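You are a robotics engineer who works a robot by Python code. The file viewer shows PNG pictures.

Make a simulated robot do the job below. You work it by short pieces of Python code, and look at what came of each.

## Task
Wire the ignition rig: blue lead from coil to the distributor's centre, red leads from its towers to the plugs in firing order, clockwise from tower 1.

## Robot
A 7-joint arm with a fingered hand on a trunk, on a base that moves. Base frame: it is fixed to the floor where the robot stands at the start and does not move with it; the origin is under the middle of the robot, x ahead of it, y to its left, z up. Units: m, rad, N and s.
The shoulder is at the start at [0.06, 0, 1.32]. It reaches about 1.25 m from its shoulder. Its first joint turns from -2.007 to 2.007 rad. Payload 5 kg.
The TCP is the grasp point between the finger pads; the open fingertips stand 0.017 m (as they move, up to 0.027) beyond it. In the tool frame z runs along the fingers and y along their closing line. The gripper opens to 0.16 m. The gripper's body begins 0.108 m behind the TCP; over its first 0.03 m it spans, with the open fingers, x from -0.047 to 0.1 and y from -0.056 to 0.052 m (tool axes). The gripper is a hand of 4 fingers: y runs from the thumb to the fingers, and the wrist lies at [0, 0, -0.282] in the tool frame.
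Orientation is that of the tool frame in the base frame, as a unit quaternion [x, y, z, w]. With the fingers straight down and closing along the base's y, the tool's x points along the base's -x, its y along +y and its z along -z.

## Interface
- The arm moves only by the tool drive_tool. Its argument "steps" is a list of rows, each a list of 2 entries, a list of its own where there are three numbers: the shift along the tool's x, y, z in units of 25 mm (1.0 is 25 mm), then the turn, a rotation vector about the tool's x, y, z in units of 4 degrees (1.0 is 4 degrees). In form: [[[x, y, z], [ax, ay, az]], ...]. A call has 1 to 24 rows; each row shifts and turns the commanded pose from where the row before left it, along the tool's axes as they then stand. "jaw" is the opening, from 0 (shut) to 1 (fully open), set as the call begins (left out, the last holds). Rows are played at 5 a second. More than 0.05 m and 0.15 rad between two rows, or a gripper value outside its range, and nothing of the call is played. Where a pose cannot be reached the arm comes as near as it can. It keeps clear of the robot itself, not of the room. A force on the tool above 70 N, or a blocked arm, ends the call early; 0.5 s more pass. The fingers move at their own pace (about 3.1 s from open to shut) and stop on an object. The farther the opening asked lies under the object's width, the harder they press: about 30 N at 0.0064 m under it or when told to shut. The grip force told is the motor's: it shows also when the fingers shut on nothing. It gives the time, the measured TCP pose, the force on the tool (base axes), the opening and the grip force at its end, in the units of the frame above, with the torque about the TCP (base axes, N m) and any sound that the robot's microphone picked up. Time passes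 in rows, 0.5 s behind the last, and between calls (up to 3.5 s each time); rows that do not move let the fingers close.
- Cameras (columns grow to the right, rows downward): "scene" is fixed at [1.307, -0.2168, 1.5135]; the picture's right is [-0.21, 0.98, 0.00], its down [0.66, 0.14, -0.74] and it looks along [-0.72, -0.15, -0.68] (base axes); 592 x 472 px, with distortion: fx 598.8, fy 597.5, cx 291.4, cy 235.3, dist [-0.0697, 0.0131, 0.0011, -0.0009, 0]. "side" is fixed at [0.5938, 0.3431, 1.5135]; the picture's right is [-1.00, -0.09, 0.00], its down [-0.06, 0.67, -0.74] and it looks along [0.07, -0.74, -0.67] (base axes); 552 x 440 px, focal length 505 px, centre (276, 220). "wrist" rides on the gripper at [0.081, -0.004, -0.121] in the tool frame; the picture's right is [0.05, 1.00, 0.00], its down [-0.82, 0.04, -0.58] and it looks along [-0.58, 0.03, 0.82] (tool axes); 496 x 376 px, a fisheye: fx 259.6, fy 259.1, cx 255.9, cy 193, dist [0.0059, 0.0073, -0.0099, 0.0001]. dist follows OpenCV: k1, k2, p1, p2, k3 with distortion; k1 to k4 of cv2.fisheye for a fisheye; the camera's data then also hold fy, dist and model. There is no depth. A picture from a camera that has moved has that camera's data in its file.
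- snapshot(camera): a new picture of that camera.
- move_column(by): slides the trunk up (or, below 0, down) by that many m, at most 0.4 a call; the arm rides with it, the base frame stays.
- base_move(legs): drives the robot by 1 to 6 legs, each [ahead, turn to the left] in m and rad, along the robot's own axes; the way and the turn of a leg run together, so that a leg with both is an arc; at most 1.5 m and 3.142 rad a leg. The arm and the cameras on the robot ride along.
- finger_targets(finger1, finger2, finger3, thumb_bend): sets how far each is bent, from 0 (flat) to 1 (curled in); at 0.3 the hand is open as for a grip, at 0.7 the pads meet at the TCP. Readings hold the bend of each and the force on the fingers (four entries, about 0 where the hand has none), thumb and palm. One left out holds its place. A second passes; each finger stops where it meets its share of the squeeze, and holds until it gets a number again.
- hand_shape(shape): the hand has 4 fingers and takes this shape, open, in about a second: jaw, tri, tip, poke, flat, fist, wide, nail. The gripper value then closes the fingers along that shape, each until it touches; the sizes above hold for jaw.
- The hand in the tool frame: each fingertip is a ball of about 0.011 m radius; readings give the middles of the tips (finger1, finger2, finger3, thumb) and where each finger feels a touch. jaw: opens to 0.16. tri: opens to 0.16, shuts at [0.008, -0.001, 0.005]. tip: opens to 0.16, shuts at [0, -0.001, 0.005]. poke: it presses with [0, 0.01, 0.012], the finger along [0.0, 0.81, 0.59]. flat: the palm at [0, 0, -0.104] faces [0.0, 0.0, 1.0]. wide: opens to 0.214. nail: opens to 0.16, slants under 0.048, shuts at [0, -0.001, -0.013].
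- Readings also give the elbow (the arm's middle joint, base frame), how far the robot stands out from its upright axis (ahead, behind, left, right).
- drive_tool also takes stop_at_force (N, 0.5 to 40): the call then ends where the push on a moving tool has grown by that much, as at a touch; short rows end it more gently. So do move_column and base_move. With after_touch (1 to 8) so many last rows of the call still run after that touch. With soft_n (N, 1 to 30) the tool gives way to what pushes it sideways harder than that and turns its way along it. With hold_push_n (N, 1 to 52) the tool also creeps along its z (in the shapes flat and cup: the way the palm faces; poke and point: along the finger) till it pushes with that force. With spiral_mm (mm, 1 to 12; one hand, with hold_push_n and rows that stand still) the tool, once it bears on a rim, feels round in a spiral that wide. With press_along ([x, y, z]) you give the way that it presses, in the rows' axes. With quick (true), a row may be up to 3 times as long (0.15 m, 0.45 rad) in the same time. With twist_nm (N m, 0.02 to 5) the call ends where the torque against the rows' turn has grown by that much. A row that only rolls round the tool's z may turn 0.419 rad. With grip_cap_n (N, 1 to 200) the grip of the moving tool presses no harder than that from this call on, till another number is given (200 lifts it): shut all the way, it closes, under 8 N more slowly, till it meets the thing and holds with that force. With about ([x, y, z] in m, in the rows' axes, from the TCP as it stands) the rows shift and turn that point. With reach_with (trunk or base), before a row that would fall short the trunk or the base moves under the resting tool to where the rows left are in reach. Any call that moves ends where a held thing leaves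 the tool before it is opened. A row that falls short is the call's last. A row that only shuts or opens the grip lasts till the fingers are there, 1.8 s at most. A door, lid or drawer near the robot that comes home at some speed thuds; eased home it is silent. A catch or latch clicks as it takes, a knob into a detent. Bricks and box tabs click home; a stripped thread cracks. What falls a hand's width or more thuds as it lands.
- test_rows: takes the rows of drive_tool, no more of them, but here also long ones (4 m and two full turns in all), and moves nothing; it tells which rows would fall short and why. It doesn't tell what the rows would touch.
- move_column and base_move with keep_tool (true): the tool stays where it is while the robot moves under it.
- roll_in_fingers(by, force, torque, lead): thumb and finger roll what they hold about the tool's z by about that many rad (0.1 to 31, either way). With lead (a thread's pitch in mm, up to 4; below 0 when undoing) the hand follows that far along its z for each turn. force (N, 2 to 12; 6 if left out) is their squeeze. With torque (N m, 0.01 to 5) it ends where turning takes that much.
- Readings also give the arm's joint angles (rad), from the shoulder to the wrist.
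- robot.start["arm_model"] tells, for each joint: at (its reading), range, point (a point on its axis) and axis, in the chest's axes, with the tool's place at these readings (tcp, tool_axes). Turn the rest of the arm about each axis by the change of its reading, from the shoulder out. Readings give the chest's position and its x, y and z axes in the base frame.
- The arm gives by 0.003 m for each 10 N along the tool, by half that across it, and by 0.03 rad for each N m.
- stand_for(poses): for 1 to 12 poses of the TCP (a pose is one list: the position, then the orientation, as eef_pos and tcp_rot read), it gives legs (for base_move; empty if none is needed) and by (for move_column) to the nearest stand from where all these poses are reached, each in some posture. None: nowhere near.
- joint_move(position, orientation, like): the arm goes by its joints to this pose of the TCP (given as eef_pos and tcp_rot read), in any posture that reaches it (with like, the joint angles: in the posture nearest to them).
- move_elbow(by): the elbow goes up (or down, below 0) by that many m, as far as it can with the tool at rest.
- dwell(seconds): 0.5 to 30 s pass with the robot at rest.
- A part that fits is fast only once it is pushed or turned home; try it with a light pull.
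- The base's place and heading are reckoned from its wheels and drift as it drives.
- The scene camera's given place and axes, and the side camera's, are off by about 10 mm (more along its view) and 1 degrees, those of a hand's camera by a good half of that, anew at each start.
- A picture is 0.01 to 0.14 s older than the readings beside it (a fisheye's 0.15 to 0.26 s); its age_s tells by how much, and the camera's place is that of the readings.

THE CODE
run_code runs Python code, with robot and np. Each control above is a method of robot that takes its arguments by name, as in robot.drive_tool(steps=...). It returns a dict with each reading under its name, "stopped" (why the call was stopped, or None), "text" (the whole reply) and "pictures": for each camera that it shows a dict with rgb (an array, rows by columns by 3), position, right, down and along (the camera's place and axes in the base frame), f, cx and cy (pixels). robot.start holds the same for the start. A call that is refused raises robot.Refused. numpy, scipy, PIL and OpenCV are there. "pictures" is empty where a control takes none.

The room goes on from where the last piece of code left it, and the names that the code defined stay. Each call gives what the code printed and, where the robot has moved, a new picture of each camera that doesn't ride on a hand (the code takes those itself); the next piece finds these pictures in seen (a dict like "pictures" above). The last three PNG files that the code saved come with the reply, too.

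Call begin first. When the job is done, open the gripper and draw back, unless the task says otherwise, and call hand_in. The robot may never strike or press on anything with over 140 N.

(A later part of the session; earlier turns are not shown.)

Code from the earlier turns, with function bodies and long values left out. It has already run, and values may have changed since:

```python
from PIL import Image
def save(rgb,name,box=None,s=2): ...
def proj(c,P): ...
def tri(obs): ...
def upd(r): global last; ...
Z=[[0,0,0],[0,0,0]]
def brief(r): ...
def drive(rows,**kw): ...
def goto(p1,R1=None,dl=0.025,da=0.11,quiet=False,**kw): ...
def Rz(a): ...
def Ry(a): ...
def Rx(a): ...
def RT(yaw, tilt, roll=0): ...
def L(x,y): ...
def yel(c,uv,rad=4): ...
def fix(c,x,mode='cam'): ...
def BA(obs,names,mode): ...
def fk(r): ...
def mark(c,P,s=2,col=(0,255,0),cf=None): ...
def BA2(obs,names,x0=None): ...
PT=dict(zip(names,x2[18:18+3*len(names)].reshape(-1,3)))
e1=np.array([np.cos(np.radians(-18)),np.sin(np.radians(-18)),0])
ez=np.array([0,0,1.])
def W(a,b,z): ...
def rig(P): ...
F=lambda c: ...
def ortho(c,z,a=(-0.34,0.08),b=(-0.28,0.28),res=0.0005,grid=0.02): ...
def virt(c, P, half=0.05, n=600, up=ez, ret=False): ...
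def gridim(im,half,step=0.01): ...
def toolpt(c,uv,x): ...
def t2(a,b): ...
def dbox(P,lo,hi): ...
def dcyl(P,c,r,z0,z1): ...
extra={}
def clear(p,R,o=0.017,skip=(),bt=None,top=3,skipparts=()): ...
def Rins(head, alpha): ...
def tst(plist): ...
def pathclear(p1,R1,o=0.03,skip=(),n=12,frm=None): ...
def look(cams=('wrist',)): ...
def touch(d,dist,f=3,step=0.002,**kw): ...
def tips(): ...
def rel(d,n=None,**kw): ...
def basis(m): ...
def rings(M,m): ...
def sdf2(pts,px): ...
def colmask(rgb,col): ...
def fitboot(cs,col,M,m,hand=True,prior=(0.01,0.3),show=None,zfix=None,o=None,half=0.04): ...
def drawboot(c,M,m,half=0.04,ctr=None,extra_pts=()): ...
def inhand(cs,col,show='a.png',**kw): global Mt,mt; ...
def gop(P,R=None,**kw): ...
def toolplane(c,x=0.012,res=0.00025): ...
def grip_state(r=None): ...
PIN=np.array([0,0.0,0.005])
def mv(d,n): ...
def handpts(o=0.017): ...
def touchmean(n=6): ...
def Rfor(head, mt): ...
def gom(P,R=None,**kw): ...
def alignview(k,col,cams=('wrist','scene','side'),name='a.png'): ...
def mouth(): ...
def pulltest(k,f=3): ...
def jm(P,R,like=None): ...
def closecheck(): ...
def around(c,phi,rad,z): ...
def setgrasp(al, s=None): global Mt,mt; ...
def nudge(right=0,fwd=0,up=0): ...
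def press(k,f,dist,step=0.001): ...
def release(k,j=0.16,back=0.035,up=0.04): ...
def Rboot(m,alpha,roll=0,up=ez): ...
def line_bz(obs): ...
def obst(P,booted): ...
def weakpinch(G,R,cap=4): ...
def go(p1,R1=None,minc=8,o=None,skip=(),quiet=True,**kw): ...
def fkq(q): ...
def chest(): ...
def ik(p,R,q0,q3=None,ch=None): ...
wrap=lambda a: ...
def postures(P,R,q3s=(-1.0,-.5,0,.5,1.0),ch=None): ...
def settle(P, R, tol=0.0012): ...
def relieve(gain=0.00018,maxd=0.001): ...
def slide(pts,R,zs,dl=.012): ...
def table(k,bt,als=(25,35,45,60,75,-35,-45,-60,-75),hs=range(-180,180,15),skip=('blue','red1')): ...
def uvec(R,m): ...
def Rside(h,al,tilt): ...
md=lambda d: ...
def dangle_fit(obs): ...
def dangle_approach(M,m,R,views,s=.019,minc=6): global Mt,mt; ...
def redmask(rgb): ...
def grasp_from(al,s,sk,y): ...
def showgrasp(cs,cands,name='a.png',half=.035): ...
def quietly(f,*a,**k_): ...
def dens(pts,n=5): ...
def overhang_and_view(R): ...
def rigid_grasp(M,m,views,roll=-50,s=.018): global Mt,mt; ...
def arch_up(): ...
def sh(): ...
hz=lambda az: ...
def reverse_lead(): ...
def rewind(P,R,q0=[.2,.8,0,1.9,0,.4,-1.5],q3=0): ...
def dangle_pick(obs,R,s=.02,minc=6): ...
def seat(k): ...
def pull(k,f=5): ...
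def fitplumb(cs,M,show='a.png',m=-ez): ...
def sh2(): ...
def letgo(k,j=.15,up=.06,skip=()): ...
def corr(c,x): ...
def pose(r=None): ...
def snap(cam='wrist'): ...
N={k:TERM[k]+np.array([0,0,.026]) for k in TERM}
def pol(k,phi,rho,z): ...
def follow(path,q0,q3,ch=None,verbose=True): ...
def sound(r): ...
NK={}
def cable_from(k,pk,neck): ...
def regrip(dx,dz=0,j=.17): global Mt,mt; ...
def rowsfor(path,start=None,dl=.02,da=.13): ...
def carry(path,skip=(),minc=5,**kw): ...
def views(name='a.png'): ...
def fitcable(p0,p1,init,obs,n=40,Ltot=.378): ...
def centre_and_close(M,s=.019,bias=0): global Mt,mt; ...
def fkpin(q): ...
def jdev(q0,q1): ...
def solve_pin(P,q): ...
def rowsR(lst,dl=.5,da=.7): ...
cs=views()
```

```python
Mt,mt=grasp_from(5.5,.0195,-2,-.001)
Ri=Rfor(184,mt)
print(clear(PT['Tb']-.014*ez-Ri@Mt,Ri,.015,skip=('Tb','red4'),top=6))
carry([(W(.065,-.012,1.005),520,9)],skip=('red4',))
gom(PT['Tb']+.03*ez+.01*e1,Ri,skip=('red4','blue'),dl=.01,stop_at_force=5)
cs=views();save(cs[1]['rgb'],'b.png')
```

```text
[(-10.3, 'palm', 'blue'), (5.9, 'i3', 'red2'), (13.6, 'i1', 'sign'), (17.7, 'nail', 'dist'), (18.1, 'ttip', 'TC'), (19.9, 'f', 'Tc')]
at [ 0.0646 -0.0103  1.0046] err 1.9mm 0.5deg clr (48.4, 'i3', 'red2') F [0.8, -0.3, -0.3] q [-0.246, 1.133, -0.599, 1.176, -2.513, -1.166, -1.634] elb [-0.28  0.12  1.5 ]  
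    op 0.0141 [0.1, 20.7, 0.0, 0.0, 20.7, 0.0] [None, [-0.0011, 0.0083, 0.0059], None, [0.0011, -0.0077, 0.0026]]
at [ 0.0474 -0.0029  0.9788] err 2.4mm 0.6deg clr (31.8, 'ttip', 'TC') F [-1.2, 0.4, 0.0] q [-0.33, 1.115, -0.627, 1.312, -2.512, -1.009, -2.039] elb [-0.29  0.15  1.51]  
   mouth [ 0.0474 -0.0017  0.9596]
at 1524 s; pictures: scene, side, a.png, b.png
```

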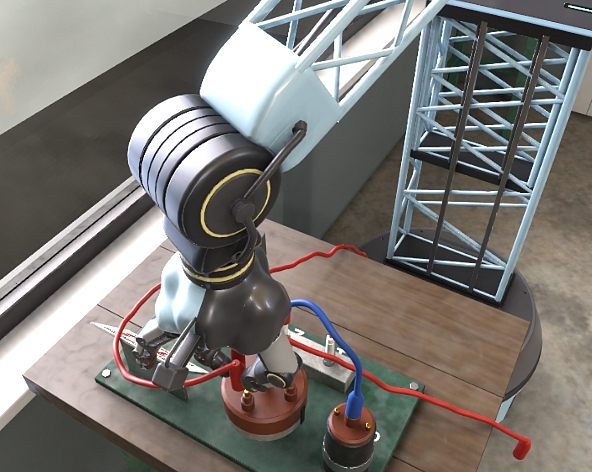

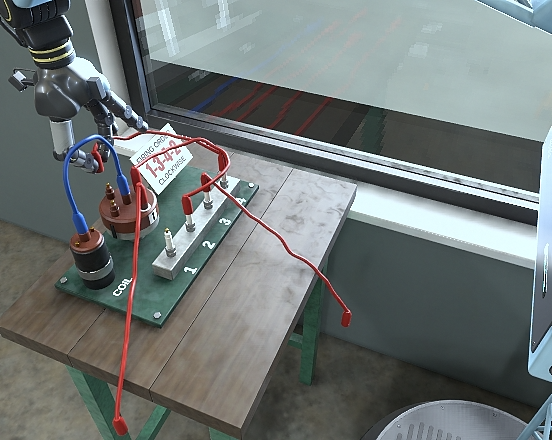

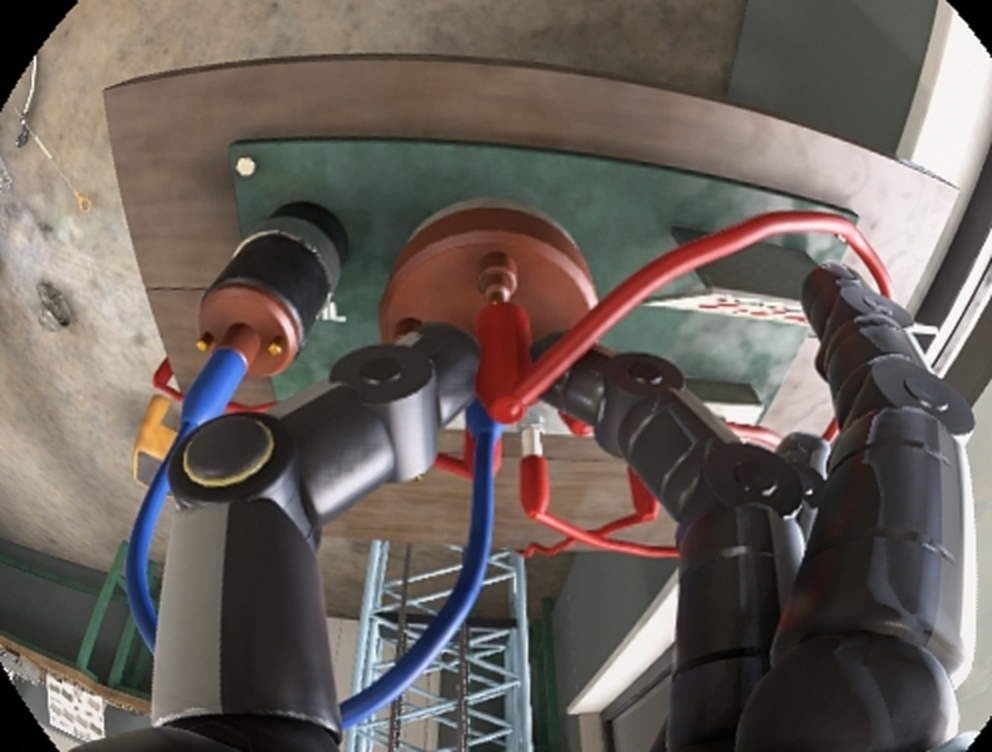

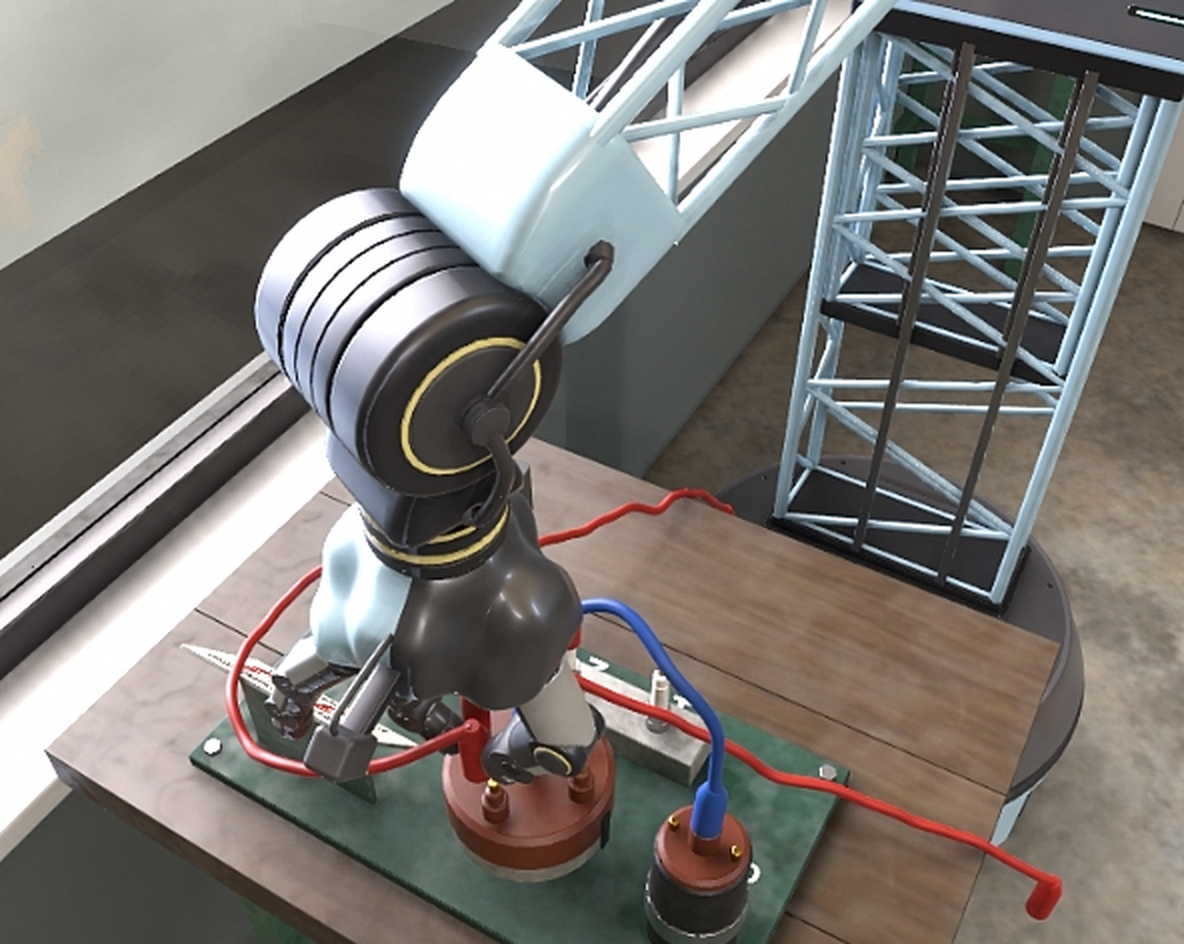

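```python
gom(PT['Tb']+.022*ez,Ri,skip=('Tb','red4','blue'),dl=.006,stop_at_force=5,minc=3)
gom(PT['Tb']+.007*ez,Ri,skip=('Tb','red4','blue'),dl=.006,stop_at_force=5,minc=3)
cs=alignview('Tb','red')
```

```text
at [ 0.0346 -0.0013  0.9709] err 2.1mm 0.3deg clr (20.3, 'i3', 'red2') F [-0.3, 0.6, 0.4] q [-0.344, 1.114, -0.628, 1.349, -2.513, -0.981, -2.049] elb [-0.29  0.16  1.51]  
   mouth [ 0.0346 -0.0004  0.9517]
at [ 0.0368 -0.0007  0.9523] err 2.4mm 0.4deg clr (9.3, 'i3', 'red2') F [0.3, -0.5, 1.3] q [-0.337, 1.138, -0.62, 1.335, -2.505, -0.969, -2.049] elb [-0.29  0.16  1.5 ]  
   mouth [0.0366 0.0002 0.9331]
at 1526 s; pictures: scene, side, a.png
```

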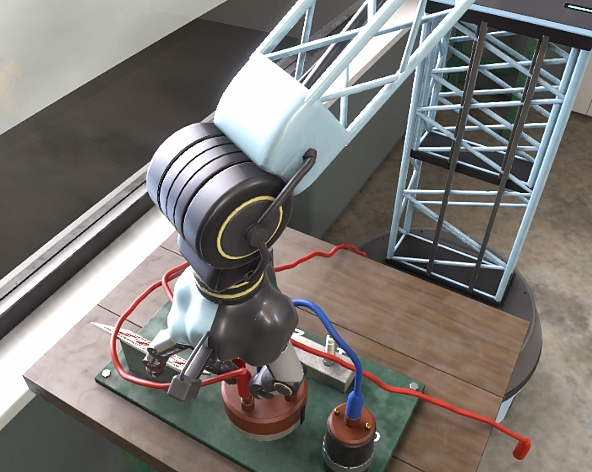

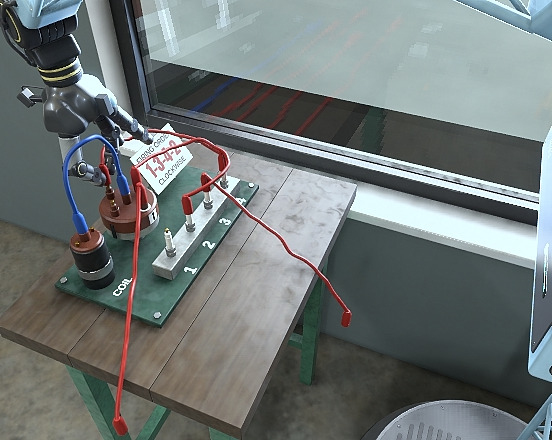

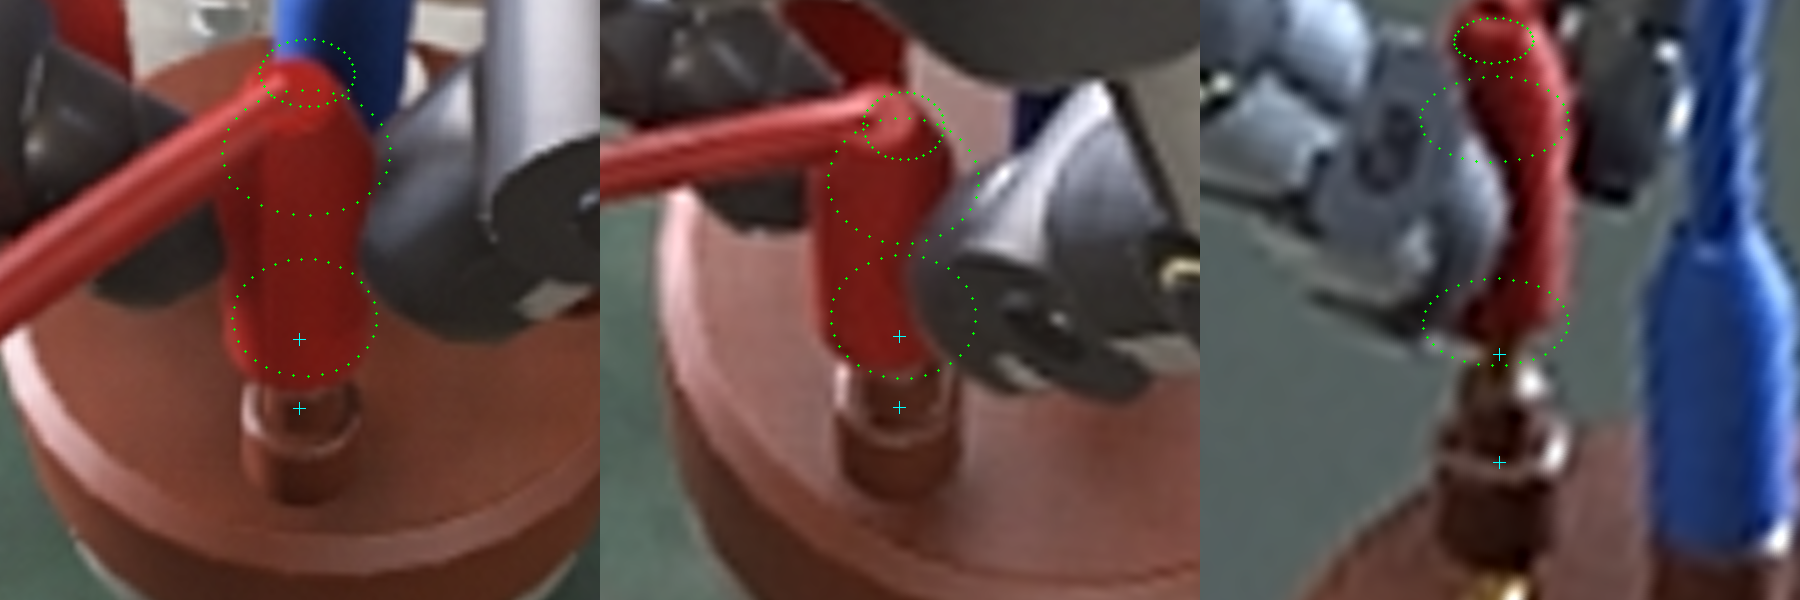

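```python
nudge(.8,.9,-1)
ok=seat('Tb');print(ok)
cs=alignview('Tb','red')
```

```text
press 4 mouth-PT [-1.5  0.9 -5.1] F [-0.9, 0.2, 0.8] T [-0.02, 0.0, 0.02] ff [0.0, 22.0, 0.0, 0.0, 21.4, 0.0] HEARD None | stopped in row 13: the force on the tool
  side force [-1.1 -0.6  1. ] shift [-0.2  -0.11  0.  ]
press 12 mouth-PT [ -0.4   1.3 -14.6] F [-2.7, 0.4, 4.2] T [0.0, 0.05, -0.01] ff [0.0, 23.7, 0.0, 0.0, 24.8, 0.0] HEARD snap | stopped in row 22: the force on the tool
True
at 1537 s; pictures: scene, side, a.png
```

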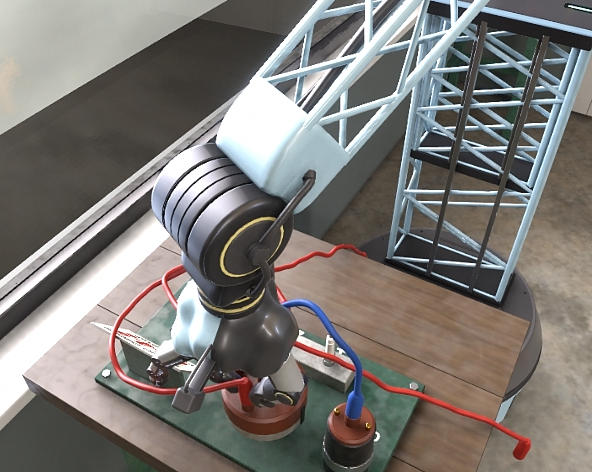

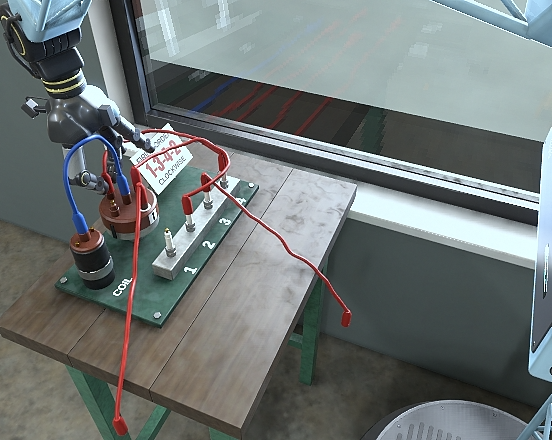

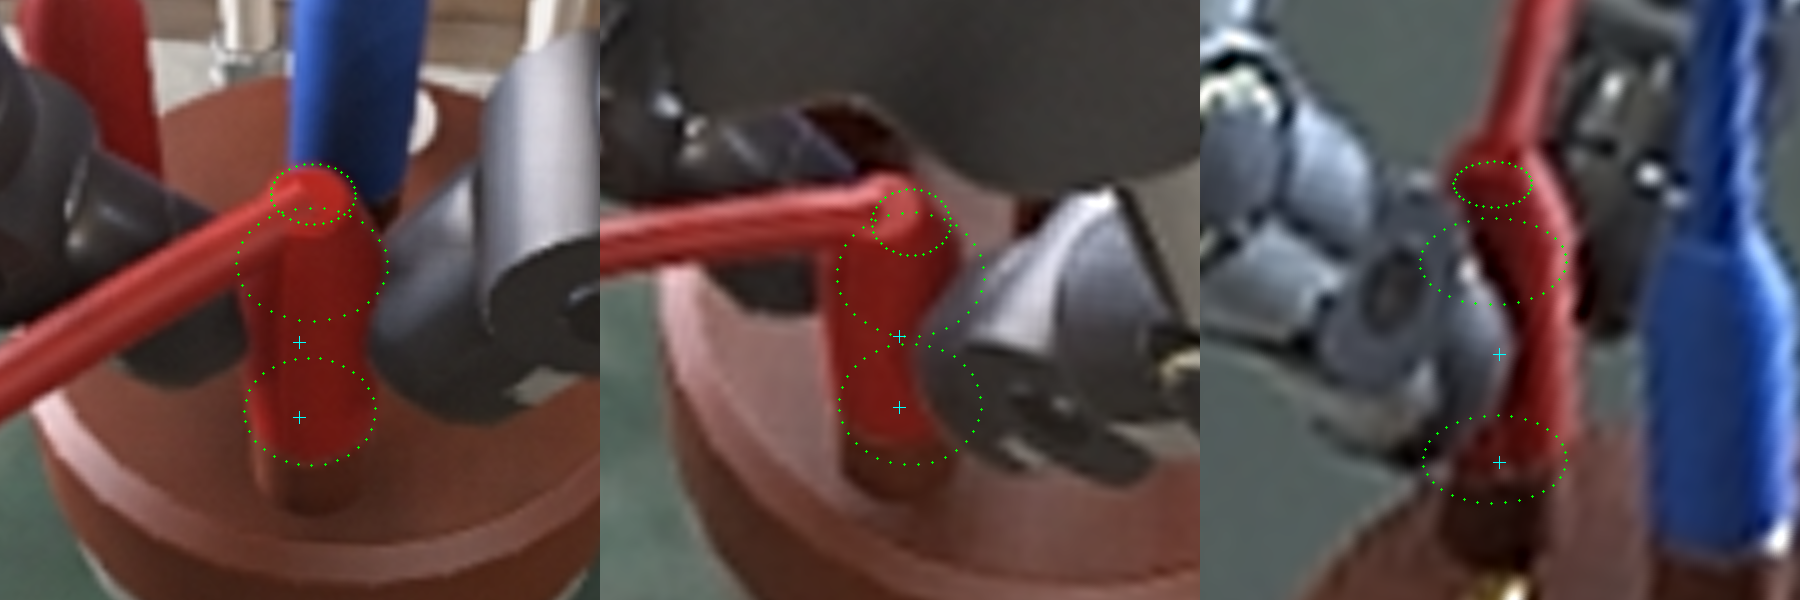

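```python
pull('Tb')
letgo('Tb',j=.15,up=.06,skip=('red2','red4','blue'))
gop(W(.06,-.03,1.10),Rins(170,8),skip=('red2','red4'),minc=0)
cs=views();save(cs[1]['rgb'],'b.png');save(cs[2]['rgb'],'c.png')
```

```text
pull from Fz 3.53 : rose 2.3 stopped [-1.8, 0.5, -1.8] None
reseat [ -0.1   0.2 -12.5] None
  t 1544.2 op 0.0231 F 0.0 [0.0, 0.0, 0.0, 0.1, 0.0, 0.0] tips [[29.4, 125.1, -15.1], [0.0, 21.3, 6.0], [-29.9, 125.5, -15.3], [0.3, -24.9, 3.6]] touch [] 
at [ 0.0353 -0.0004  0.9945] err 0.9mm 0.1deg clr (14.4, 'i1', 'sign') F [-0.4, -0.1, 0.1] q [-0.353, 1.084, -0.646, 1.354, -2.522, -1.009, -2.047] elb [-0.3   0.16  1.52]  
at [ 0.0609 -0.0315  1.0987] err 2.1mm 0.5deg clr (18.2, 't', 'blue') F [0.2, 0.5, -0.1] q [-0.283, 1.038, -0.71, 1.194, -2.508, -1.271, -1.826] elb [-0.3   0.13  1.55]
at 1549 s; pictures: scene, side, a.png, b.png, c.png
```

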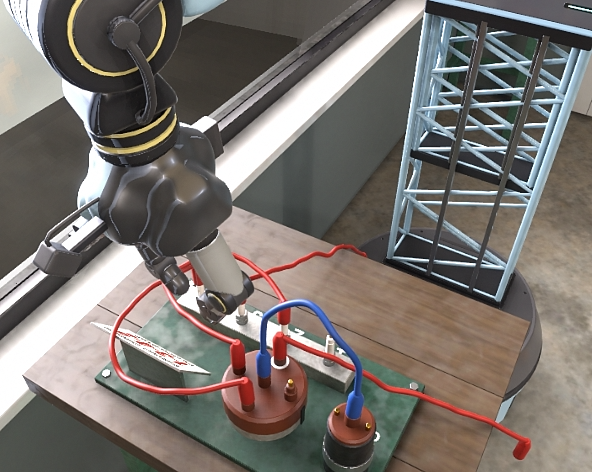

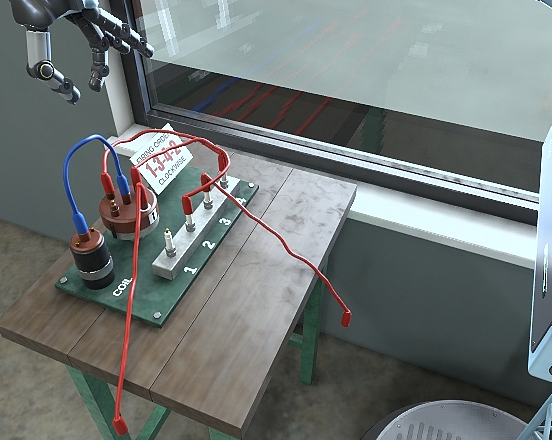

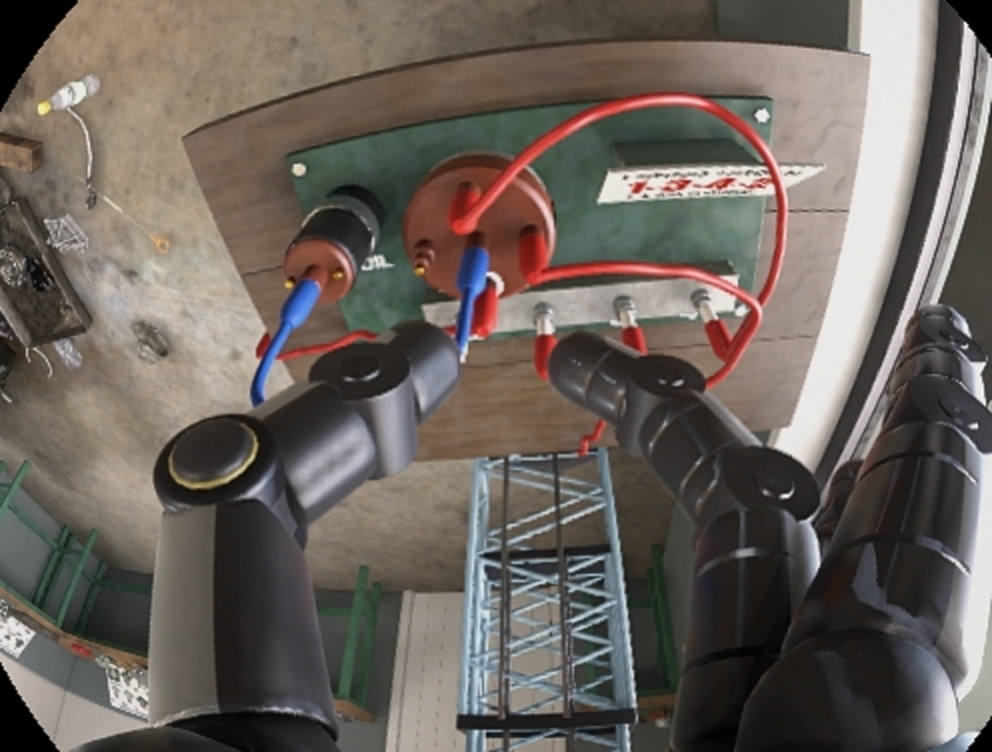

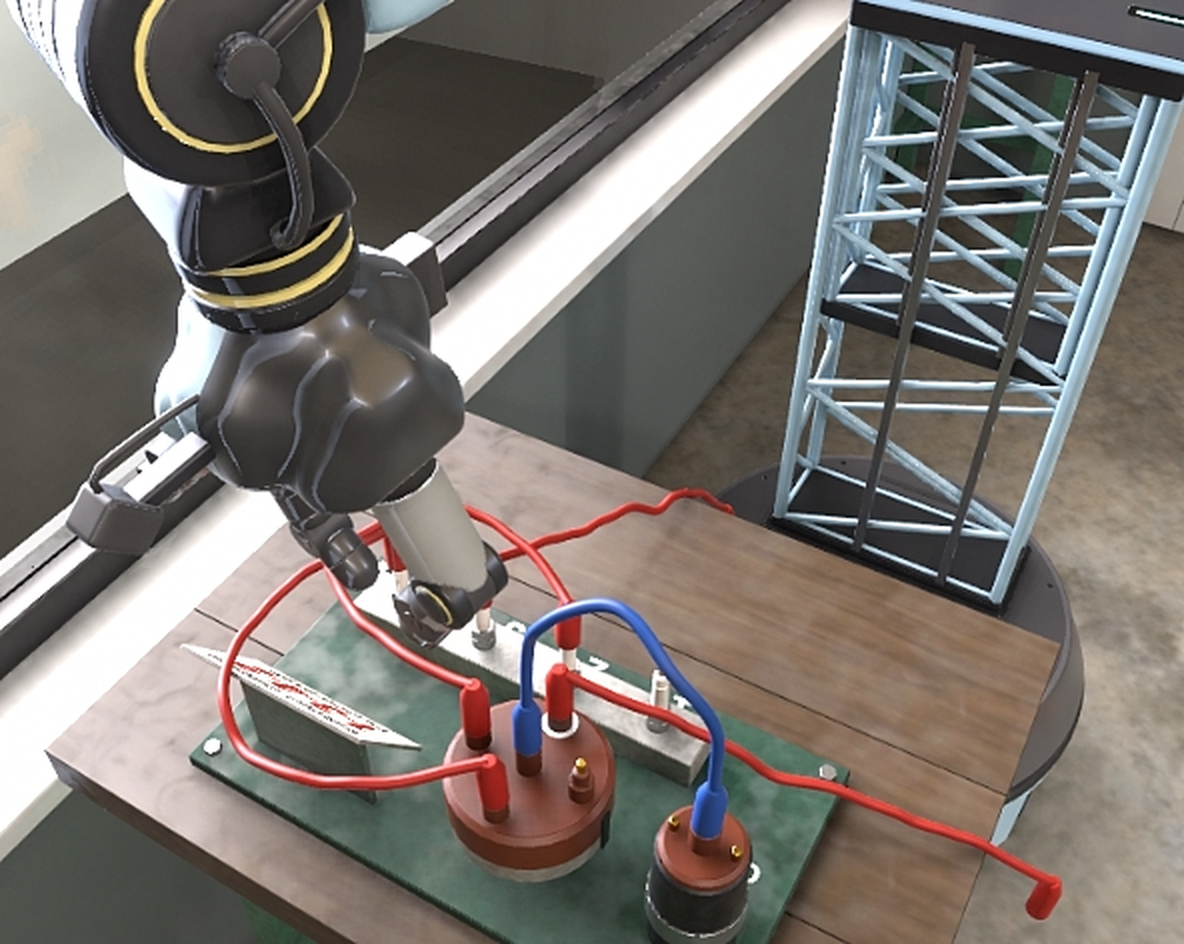

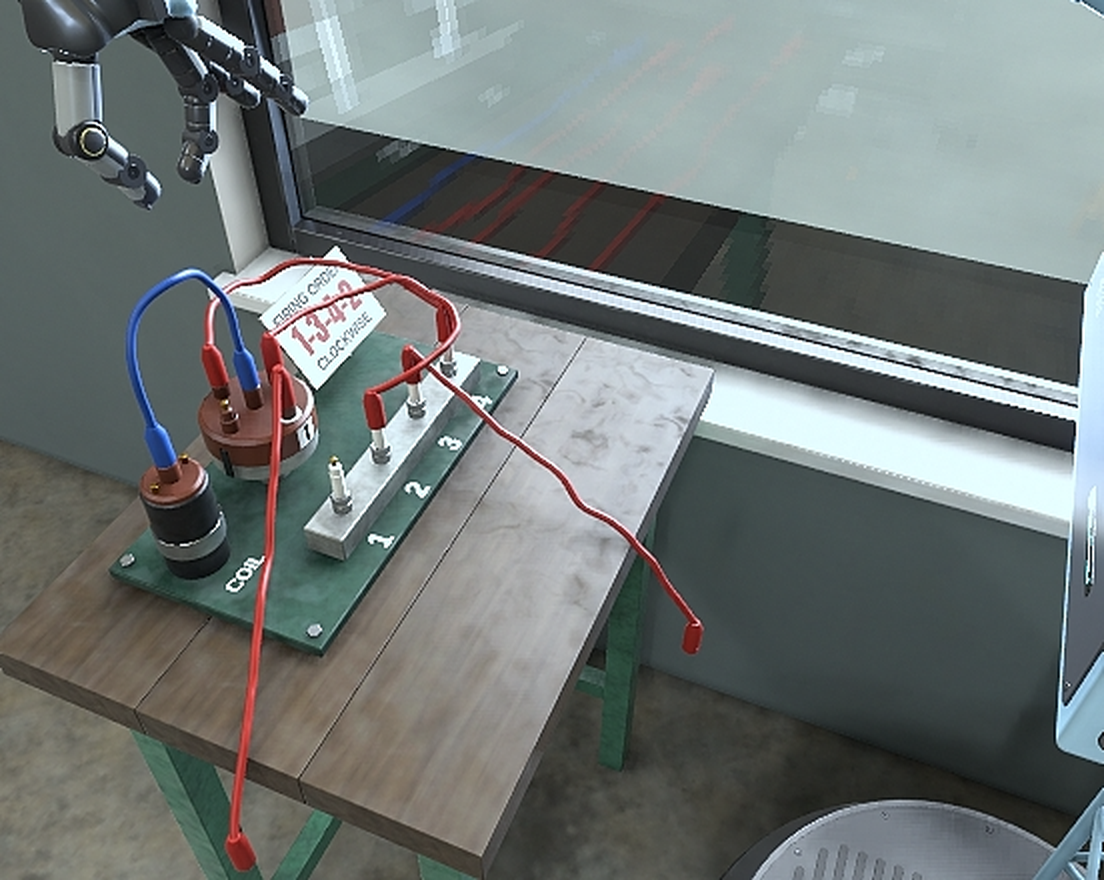

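```python
sc=[(440,770),(390,780),(330,780),(270,765),(232,735),(222,695),(232,655),(262,612),(295,580),(320,566)]
sd=[(212,320),(222,292),(260,277),(300,262),(340,263),(385,272)]
wr=[(500,175),(560,128),(620,103),(680,100),(740,128),(775,180),(781,240),(768,295)]
C=fitcable(N['Tb'],N['P4'],[(.08,-.04,.955),(.105,-.1,.95),(.08,-.17,.95),(.02,-.21,.945),(-.045,-.205,.935)],[(cs[1],sc),(cs[2],sd),(cs[0],wr)])
print(C[::4].round(3));extra['red4']=(C,.004)
print(extra['blue'][0][::2].round(3));print(extra['red1'][0][::3].round(3))
for al in(-5,-10,-15):
    for h in(-100,-90,-80,-70):
        R=Rins(h,al);G=PT['Ta']+(.02-.014)*ez
        print(al,h,clear(G-R@PIN,R,.016,skip=('Ta','blue','red3'),top=5))
ex3=extra['red3'];extra['red3']=(ex3[0][:-9],.004);G=W(*NK['red3'])-.018*ez
for al in(-5,-10,-15):
    for h in(165,175,185,195,210,225):
        print(al,h,clear(G-Rins(h,al)@PIN,Rins(h,al),.032))
extra['red3']=ex3
```

```text
[[ 0.036 -0.     0.954]
 [ 0.065 -0.027  0.96 ]
 [ 0.086 -0.058  0.955]
 [ 0.093 -0.095  0.941]
 [ 0.09  -0.134  0.933]
 [ 0.073 -0.167  0.931]
 [ 0.04  -0.187  0.933]
 [ 0.    -0.195  0.934]
 [-0.039 -0.193  0.932]
 [-0.077 -0.184  0.928]]
[[0.    0.    0.96 ]
 [0.    0.    0.98 ]
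 [0.    0.    1.   ]
 [0.    0.    1.02 ]
 [0.    0.002 1.033]
 [0.    0.02  1.06 ]
 [0.    0.049 1.073]
 [0.    0.081 1.069]
 [0.    0.105 1.048]
 [0.    0.114 1.017]
 [0.    0.115 0.98 ]
 [0.    0.115 1.   ]
 [0.    0.115 1.02 ]]
[[-0.039  0.008  0.948]
 [-0.054  0.039  0.922]
 [-0.068  0.071  0.898]
 [-0.082  0.102  0.876]
 [-0.096  0.134  0.857]
 [-0.11   0.165  0.84 ]
 [-0.124  0.197  0.826]
 [-0.138  0.228  0.813]
 [-0.152  0.26   0.804]
 [-0.175  0.305  0.755]]
-5 -100 [(11.1, 't', 'Tb'), (12.7, 'f', 'red1'), (13.9, 't', 'red4'), (15.4, 'ttip', 'Tb'), (16.7, 'ttip', 'TC')]
-5 -90 [(8.5, 'f', 'red1'), (16.0, 't', 'Tb'), (16.3, 'ftip', 'red1'), (17.6, 'f', 'T1'), (18.4, 'ttip', 'Tb')]
-5 -80 [(4.2, 'f', 'red1'), (7.7, 'i1', 'P2'), (11.6, 'f', 'T1'), (14.8, 'i1', 'red2'), (15.1, 'ftip', 'red1')]
-5 -70 [(-1.1, 'i1', 'P2'), (1.8, 'f', 'red1'), (5.9, 'f', 'T1'), (8.4, 'i1', 'red2'), (14.5, 'ftip', 'red1')]
-10 -100 [(12.6, 't', 'Tb'), (13.1, 'f', 'red1'), (15.5, 'ttip', 'Tb'), (15.7, 't', 'red4'), (16.8, 'ttip', 'TC')]
-10 -90 [(9.6, 'f', 'red1'), (16.3, 'ftip', 'red1'), (17.0, 't', 'Tb'), (18.4, 'f', 'T1'), (18.5, 'ttip', 'Tb')]
-10 -80 [(5.0, 'f', 'red1'), (9.5, 'i1', 'P2'), (13.1, 'f', 'T1'), (15.0, 'ftip', 'red1'), (17.2, 'i1', 'red2')]
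-10 -70 [(0.6, 'i1', 'P2'), (2.0, 'f', 'red1'), (7.2, 'f', 'T1'), (10.6, 'i1', 'red2'), (14.5, 'ftip', 'red1')]
-15 -100 [(13.5, 'f', 'red1'), (13.5, 't', 'Tb'), (15.5, 'ttip', 'Tb'), (16.9, 'ttip', 'TC'), (17.3, 'ftip', 'red1')]
-15 -90 [(10.4, 'f', 'red1'), (16.3, 'ftip', 'red1'), (17.9, 't', 'Tb'), (18.6, 'ttip', 'Tb'), (18.9, 'nail', 'dist')]
-15 -80 [(5.8, 'f', 'red1'), (11.7, 'i1', 'P2'), (14.5, 'f', 'T1'), (15.0, 'ftip', 'red1'), (15.9, 'i3', 'P1')]
-15 -70 [(2.2, 'f', 'red1'), (2.6, 'i1', 'P2'), (8.5, 'f', 'T1'), (12.8, 'i1', 'red2'), (13.7, 'i3', 'P1')]
-5 165 [(2.4, 'i3', 'table'), (19.5, 'palm', 'red3'), (23.1, 'palm', 'table')]
-5 175 [(16.3, 'i3', 'table'), (19.4, 'palm', 'red3'), (25.5, 'palm', 'table')]
-5 185 [(20.3, 'palm', 'red3'), (24.6, 'i3', 'table'), (24.6, 't', 'red3')]
-5 195 [(15.1, 'palm', 'red3'), (21.8, 't', 'red3'), (22.7, 'palm', 'table')]
-5 210 [(11.6, 'palm', 'red3'), (17.4, 't', 'red3'), (20.4, 't', 'table')]
-5 225 [(5.7, 't', 'red3'), (8.6, 't', 'table'), (14.4, 'palm', 'red3')]
-10 165 [(-1.1, 'i3', 'table'), (9.5, 'palm', 'red3'), (14.4, 'palm', 'table')]
-10 175 [(7.9, 'i3', 'table'), (9.3, 'palm', 'red3'), (16.1, 'palm', 'table')]
-10 185 [(10.8, 'palm', 'red3'), (15.8, 'i3', 'table'), (15.9, 'palm', 'table')]
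-10 195 [(5.5, 'palm', 'red3'), (14.1, 'palm', 'table'), (21.2, 't', 'red3')]
-10 210 [(4.5, 'palm', 'red3'), (11.5, 't', 'red3'), (13.0, 'palm', 'table')]
-10 225 [(-1.4, 't', 'red3'), (5.2, 't', 'table'), (12.1, 'palm', 'red3')]
-15 165 [(-6.6, 'i3', 'table'), (-0.1, 'palm', 'red3'), (6.6, 'palm', 'table')]
-15 175 [(-0.5, 'palm', 'red3'), (-0.2, 'i3', 'table'), (7.3, 'palm', 'table')]
-15 185 [(2.3, 'palm', 'red3'), (5.9, 'i3', 'table'), (7.3, 'palm', 'table')]
-15 195 [(-3.1, 'palm', 'red3'), (6.4, 'palm', 'table'), (13.5, 'i3', 'table')]
-15 210 [(-0.1, 'palm', 'red3'), (4.9, 't', 'red3'), (6.2, 'palm', 'table')]
-15 225 [(-8.2, 't', 'red3'), (1.8, 't', 'table'), (6.6, 'palm', 'table')]
at 1549 s; pictures: none, as the robot has not moved
```

```python
drive([Z]*2,jaw=.2)
gop(W(-.03,-.10,1.16),Rins(90,10))
gop(W(-.20,-.05,1.10),Rins(5,15))
try:
    rewind(W(-.20,-.05,1.10),Rins(5,15))
except Exception as e: print('ERR',e)
```

```text
at [-0.03   -0.1006  1.161 ] err 1.1mm 0.2deg clr (59.8, 'nail', 'blue') F [-0.1, -0.6, -0.4] q [-0.358, 0.88, -0.96, 1.573, -2.231, -1.239, -0.845] elb [-0.35  0.13  1.62]  
at [-0.2001 -0.0495  1.1025] err 2.5mm 0.2deg clr (131.3, 'nail', 'blue') F [-0.2, 0.8, -0.3] q [-0.792, 0.77, -1.199, 2.292, -1.745, -0.785, 0.103] elb [-0.45  0.25  1.67]  
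(array([ 0.1791,  0.3793,  0.    ,  2.297 ,  0.3156,  0.2226, -2.1373]), array([-0.5155, -0.0128,  1.7694]))
jm at [-0.2026 -0.0521  1.1003] q [0.178, 0.38, 0.003, 2.295, 0.278, 0.218, -2.094] elbow [0.4329, -0.1771, 1.7689]  {}
at 1561 s; pictures: scene, side
```

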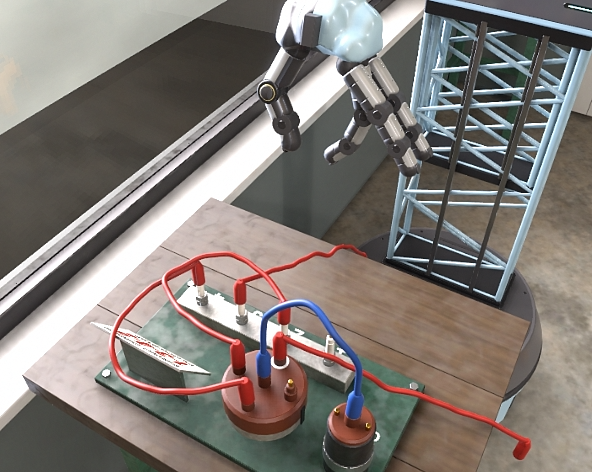

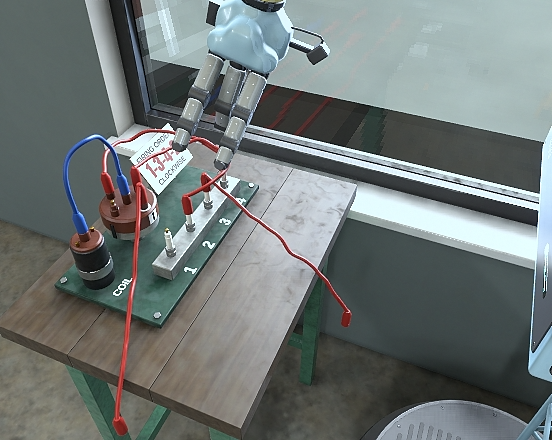

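```python
gop(W(-.31,-.05,.98),Rins(-50,8))
gop(W(-.40,-.05,.87),Rins(-80,15));wa,=look()
gop(W(-.40,-.054,.83),Rins(185,-5));wb,=look()
Image.fromarray(np.hstack([wa['rgb'],wb['rgb']])).resize((1984,752),Image.LANCZOS).save('a.png')
print([ (proj(F(c),W(*NK['red3']))*2+.5).round() for c in (wa,wb)])
```

```text
at [-0.3086 -0.0466  0.9802] err 3.6mm 0.5deg clr (104.3, 'i3', 'P2') F [-0.3, 0.4, 0.4] q [-0.054, 0.586, -0.187, 2.445, 0.648, 0.023, -1.445] elb [-0.43  0.04  1.71]  
at [-0.402  -0.0543  0.8699] err 4.7mm 0.3deg clr (36.2, 'i3', 'red3') F [0.9, -0.1, 0.4] q [0.164, 0.902, 0.14, 2.539, 0.819, -0.51, -1.023] elb [-0.33 -0.03  1.6 ]  
at [-0.3981 -0.0545  0.8302] err 2.0mm 0.3deg clr (22.7, 'i3', 'table') F [0.6, 0.1, 0.1] q [0.176, 0.953, -0.037, 2.41, -0.033, -0.141, -1.827] elb [-0.31 -0.05  1.57]  
[array([[467., 145.]]), array([[516., 210.]])]
at 1570 s; pictures: scene, side, a.png
```

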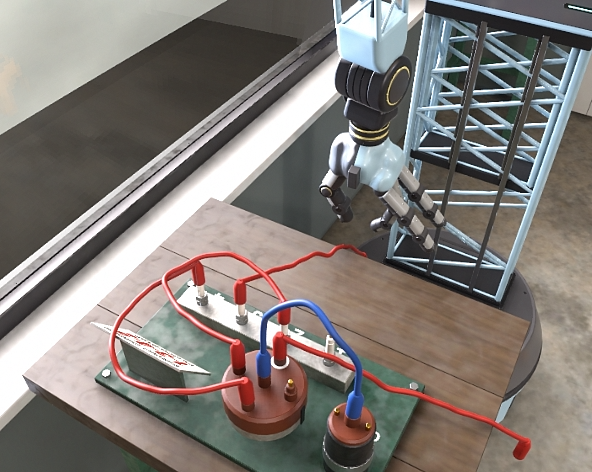

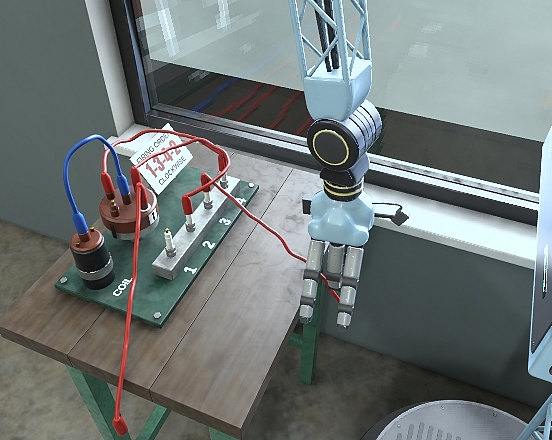

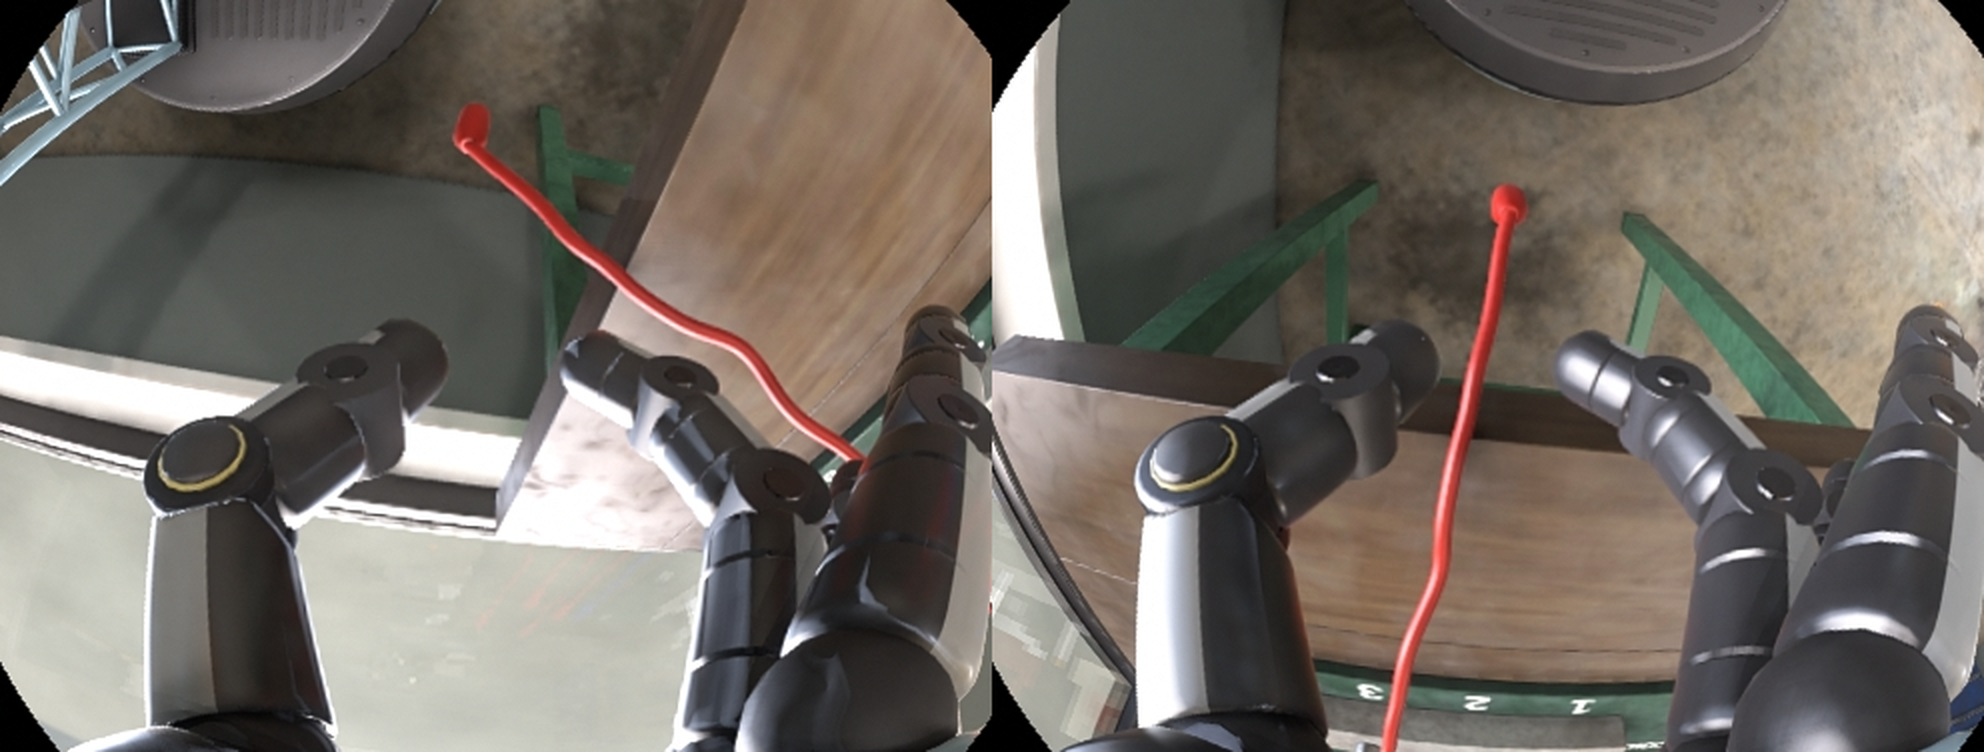

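```python
o3=[(wa,(468,144)),(wb,(1508,211))]
P,e=tri([(F(c),L(*uv)) for c,uv in o3]);NK['red3']=rig(P);print(rig(P),e)
cable_from('red3','P3',NK['red3']);ex3=extra['red3'];extra['red3']=(ex3[0][:-9],.004)
R=Rins(185,-10)
gop(W(-.425,-.054,.82),R)
M,off=dangle_pick(o3,R,s=.0205,minc=3)
```

```text
[-0.4215 -0.0532  0.7268] [0.0, 0.0]
at [-0.4268 -0.053   0.8206] err 2.2mm 0.1deg clr (28.2, 'i3', 'table') F [0.4, 0.3, -0.2] q [0.154, 0.99, -0.054, 2.4, -0.031, -0.079, -1.815] elb [-0.3  -0.04  1.56]  
neck [-0.4215 -0.0532  0.7268] [0.0, 0.0]
mouth [-0.4209 -0.0528  0.6912]
at [-0.4211 -0.0535  0.7614] err 0.8mm 0.2deg clr (14.1, 'ttip', 'red3') F [-0.1, 0.4, 0.1] q [0.148, 1.127, -0.052, 2.313, -0.04, -0.127, -1.794] elb [-0.27 -0.04  1.5 ]  
at [-0.4203 -0.0537  0.7312] err 1.2mm 0.4deg clr (12.0, 'ttip', 'red3') F [-0.1, -0.3, 0.7] q [0.145, 1.194, -0.049, 2.271, 0.014, -0.155, -1.838] elb [-0.26 -0.04  1.46]  
at [-0.4191 -0.0528  0.7115] err 2.1mm 0.3deg clr (10.7, 'palm', 'red3') F [0.1, 0.8, 0.4] q [0.152, 1.239, -0.044, 2.234, 0.003, -0.159, -1.833] elb [-0.26 -0.05  1.44]  
  settle err [-1.7  0.1 -0.7]
mouth [-0.4208 -0.0529  0.6906]
boot grip pt in tool [-0.2 -1.1  4.8]
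  t 1579.8 op 0.0129 F 5.5 [0.1, 5.4, 0.0, 0.0, 5.6, 0.0] tips [[30.3, 98.1, 4.2], [-0.2, 16.5, 6.6], [-29.8, 94.2, 3.6], [0.5, -17.7, 4.3]] touch [None, [-0.1, 8.6, 6.3], None, [0.0, -7.6, 3.7]] 
touch mean [[0.0, 8.1, 5.9], [-0.0, -8.1, 4.3]] sd 0.28 op 0.0129 ff [0.1, 5.6, 0.1, 0.1, 5.5, 0.0]
boot offset outward (mm) ~ -0.0
at 1583 s; pictures: scene, side, a.png, b.png
```

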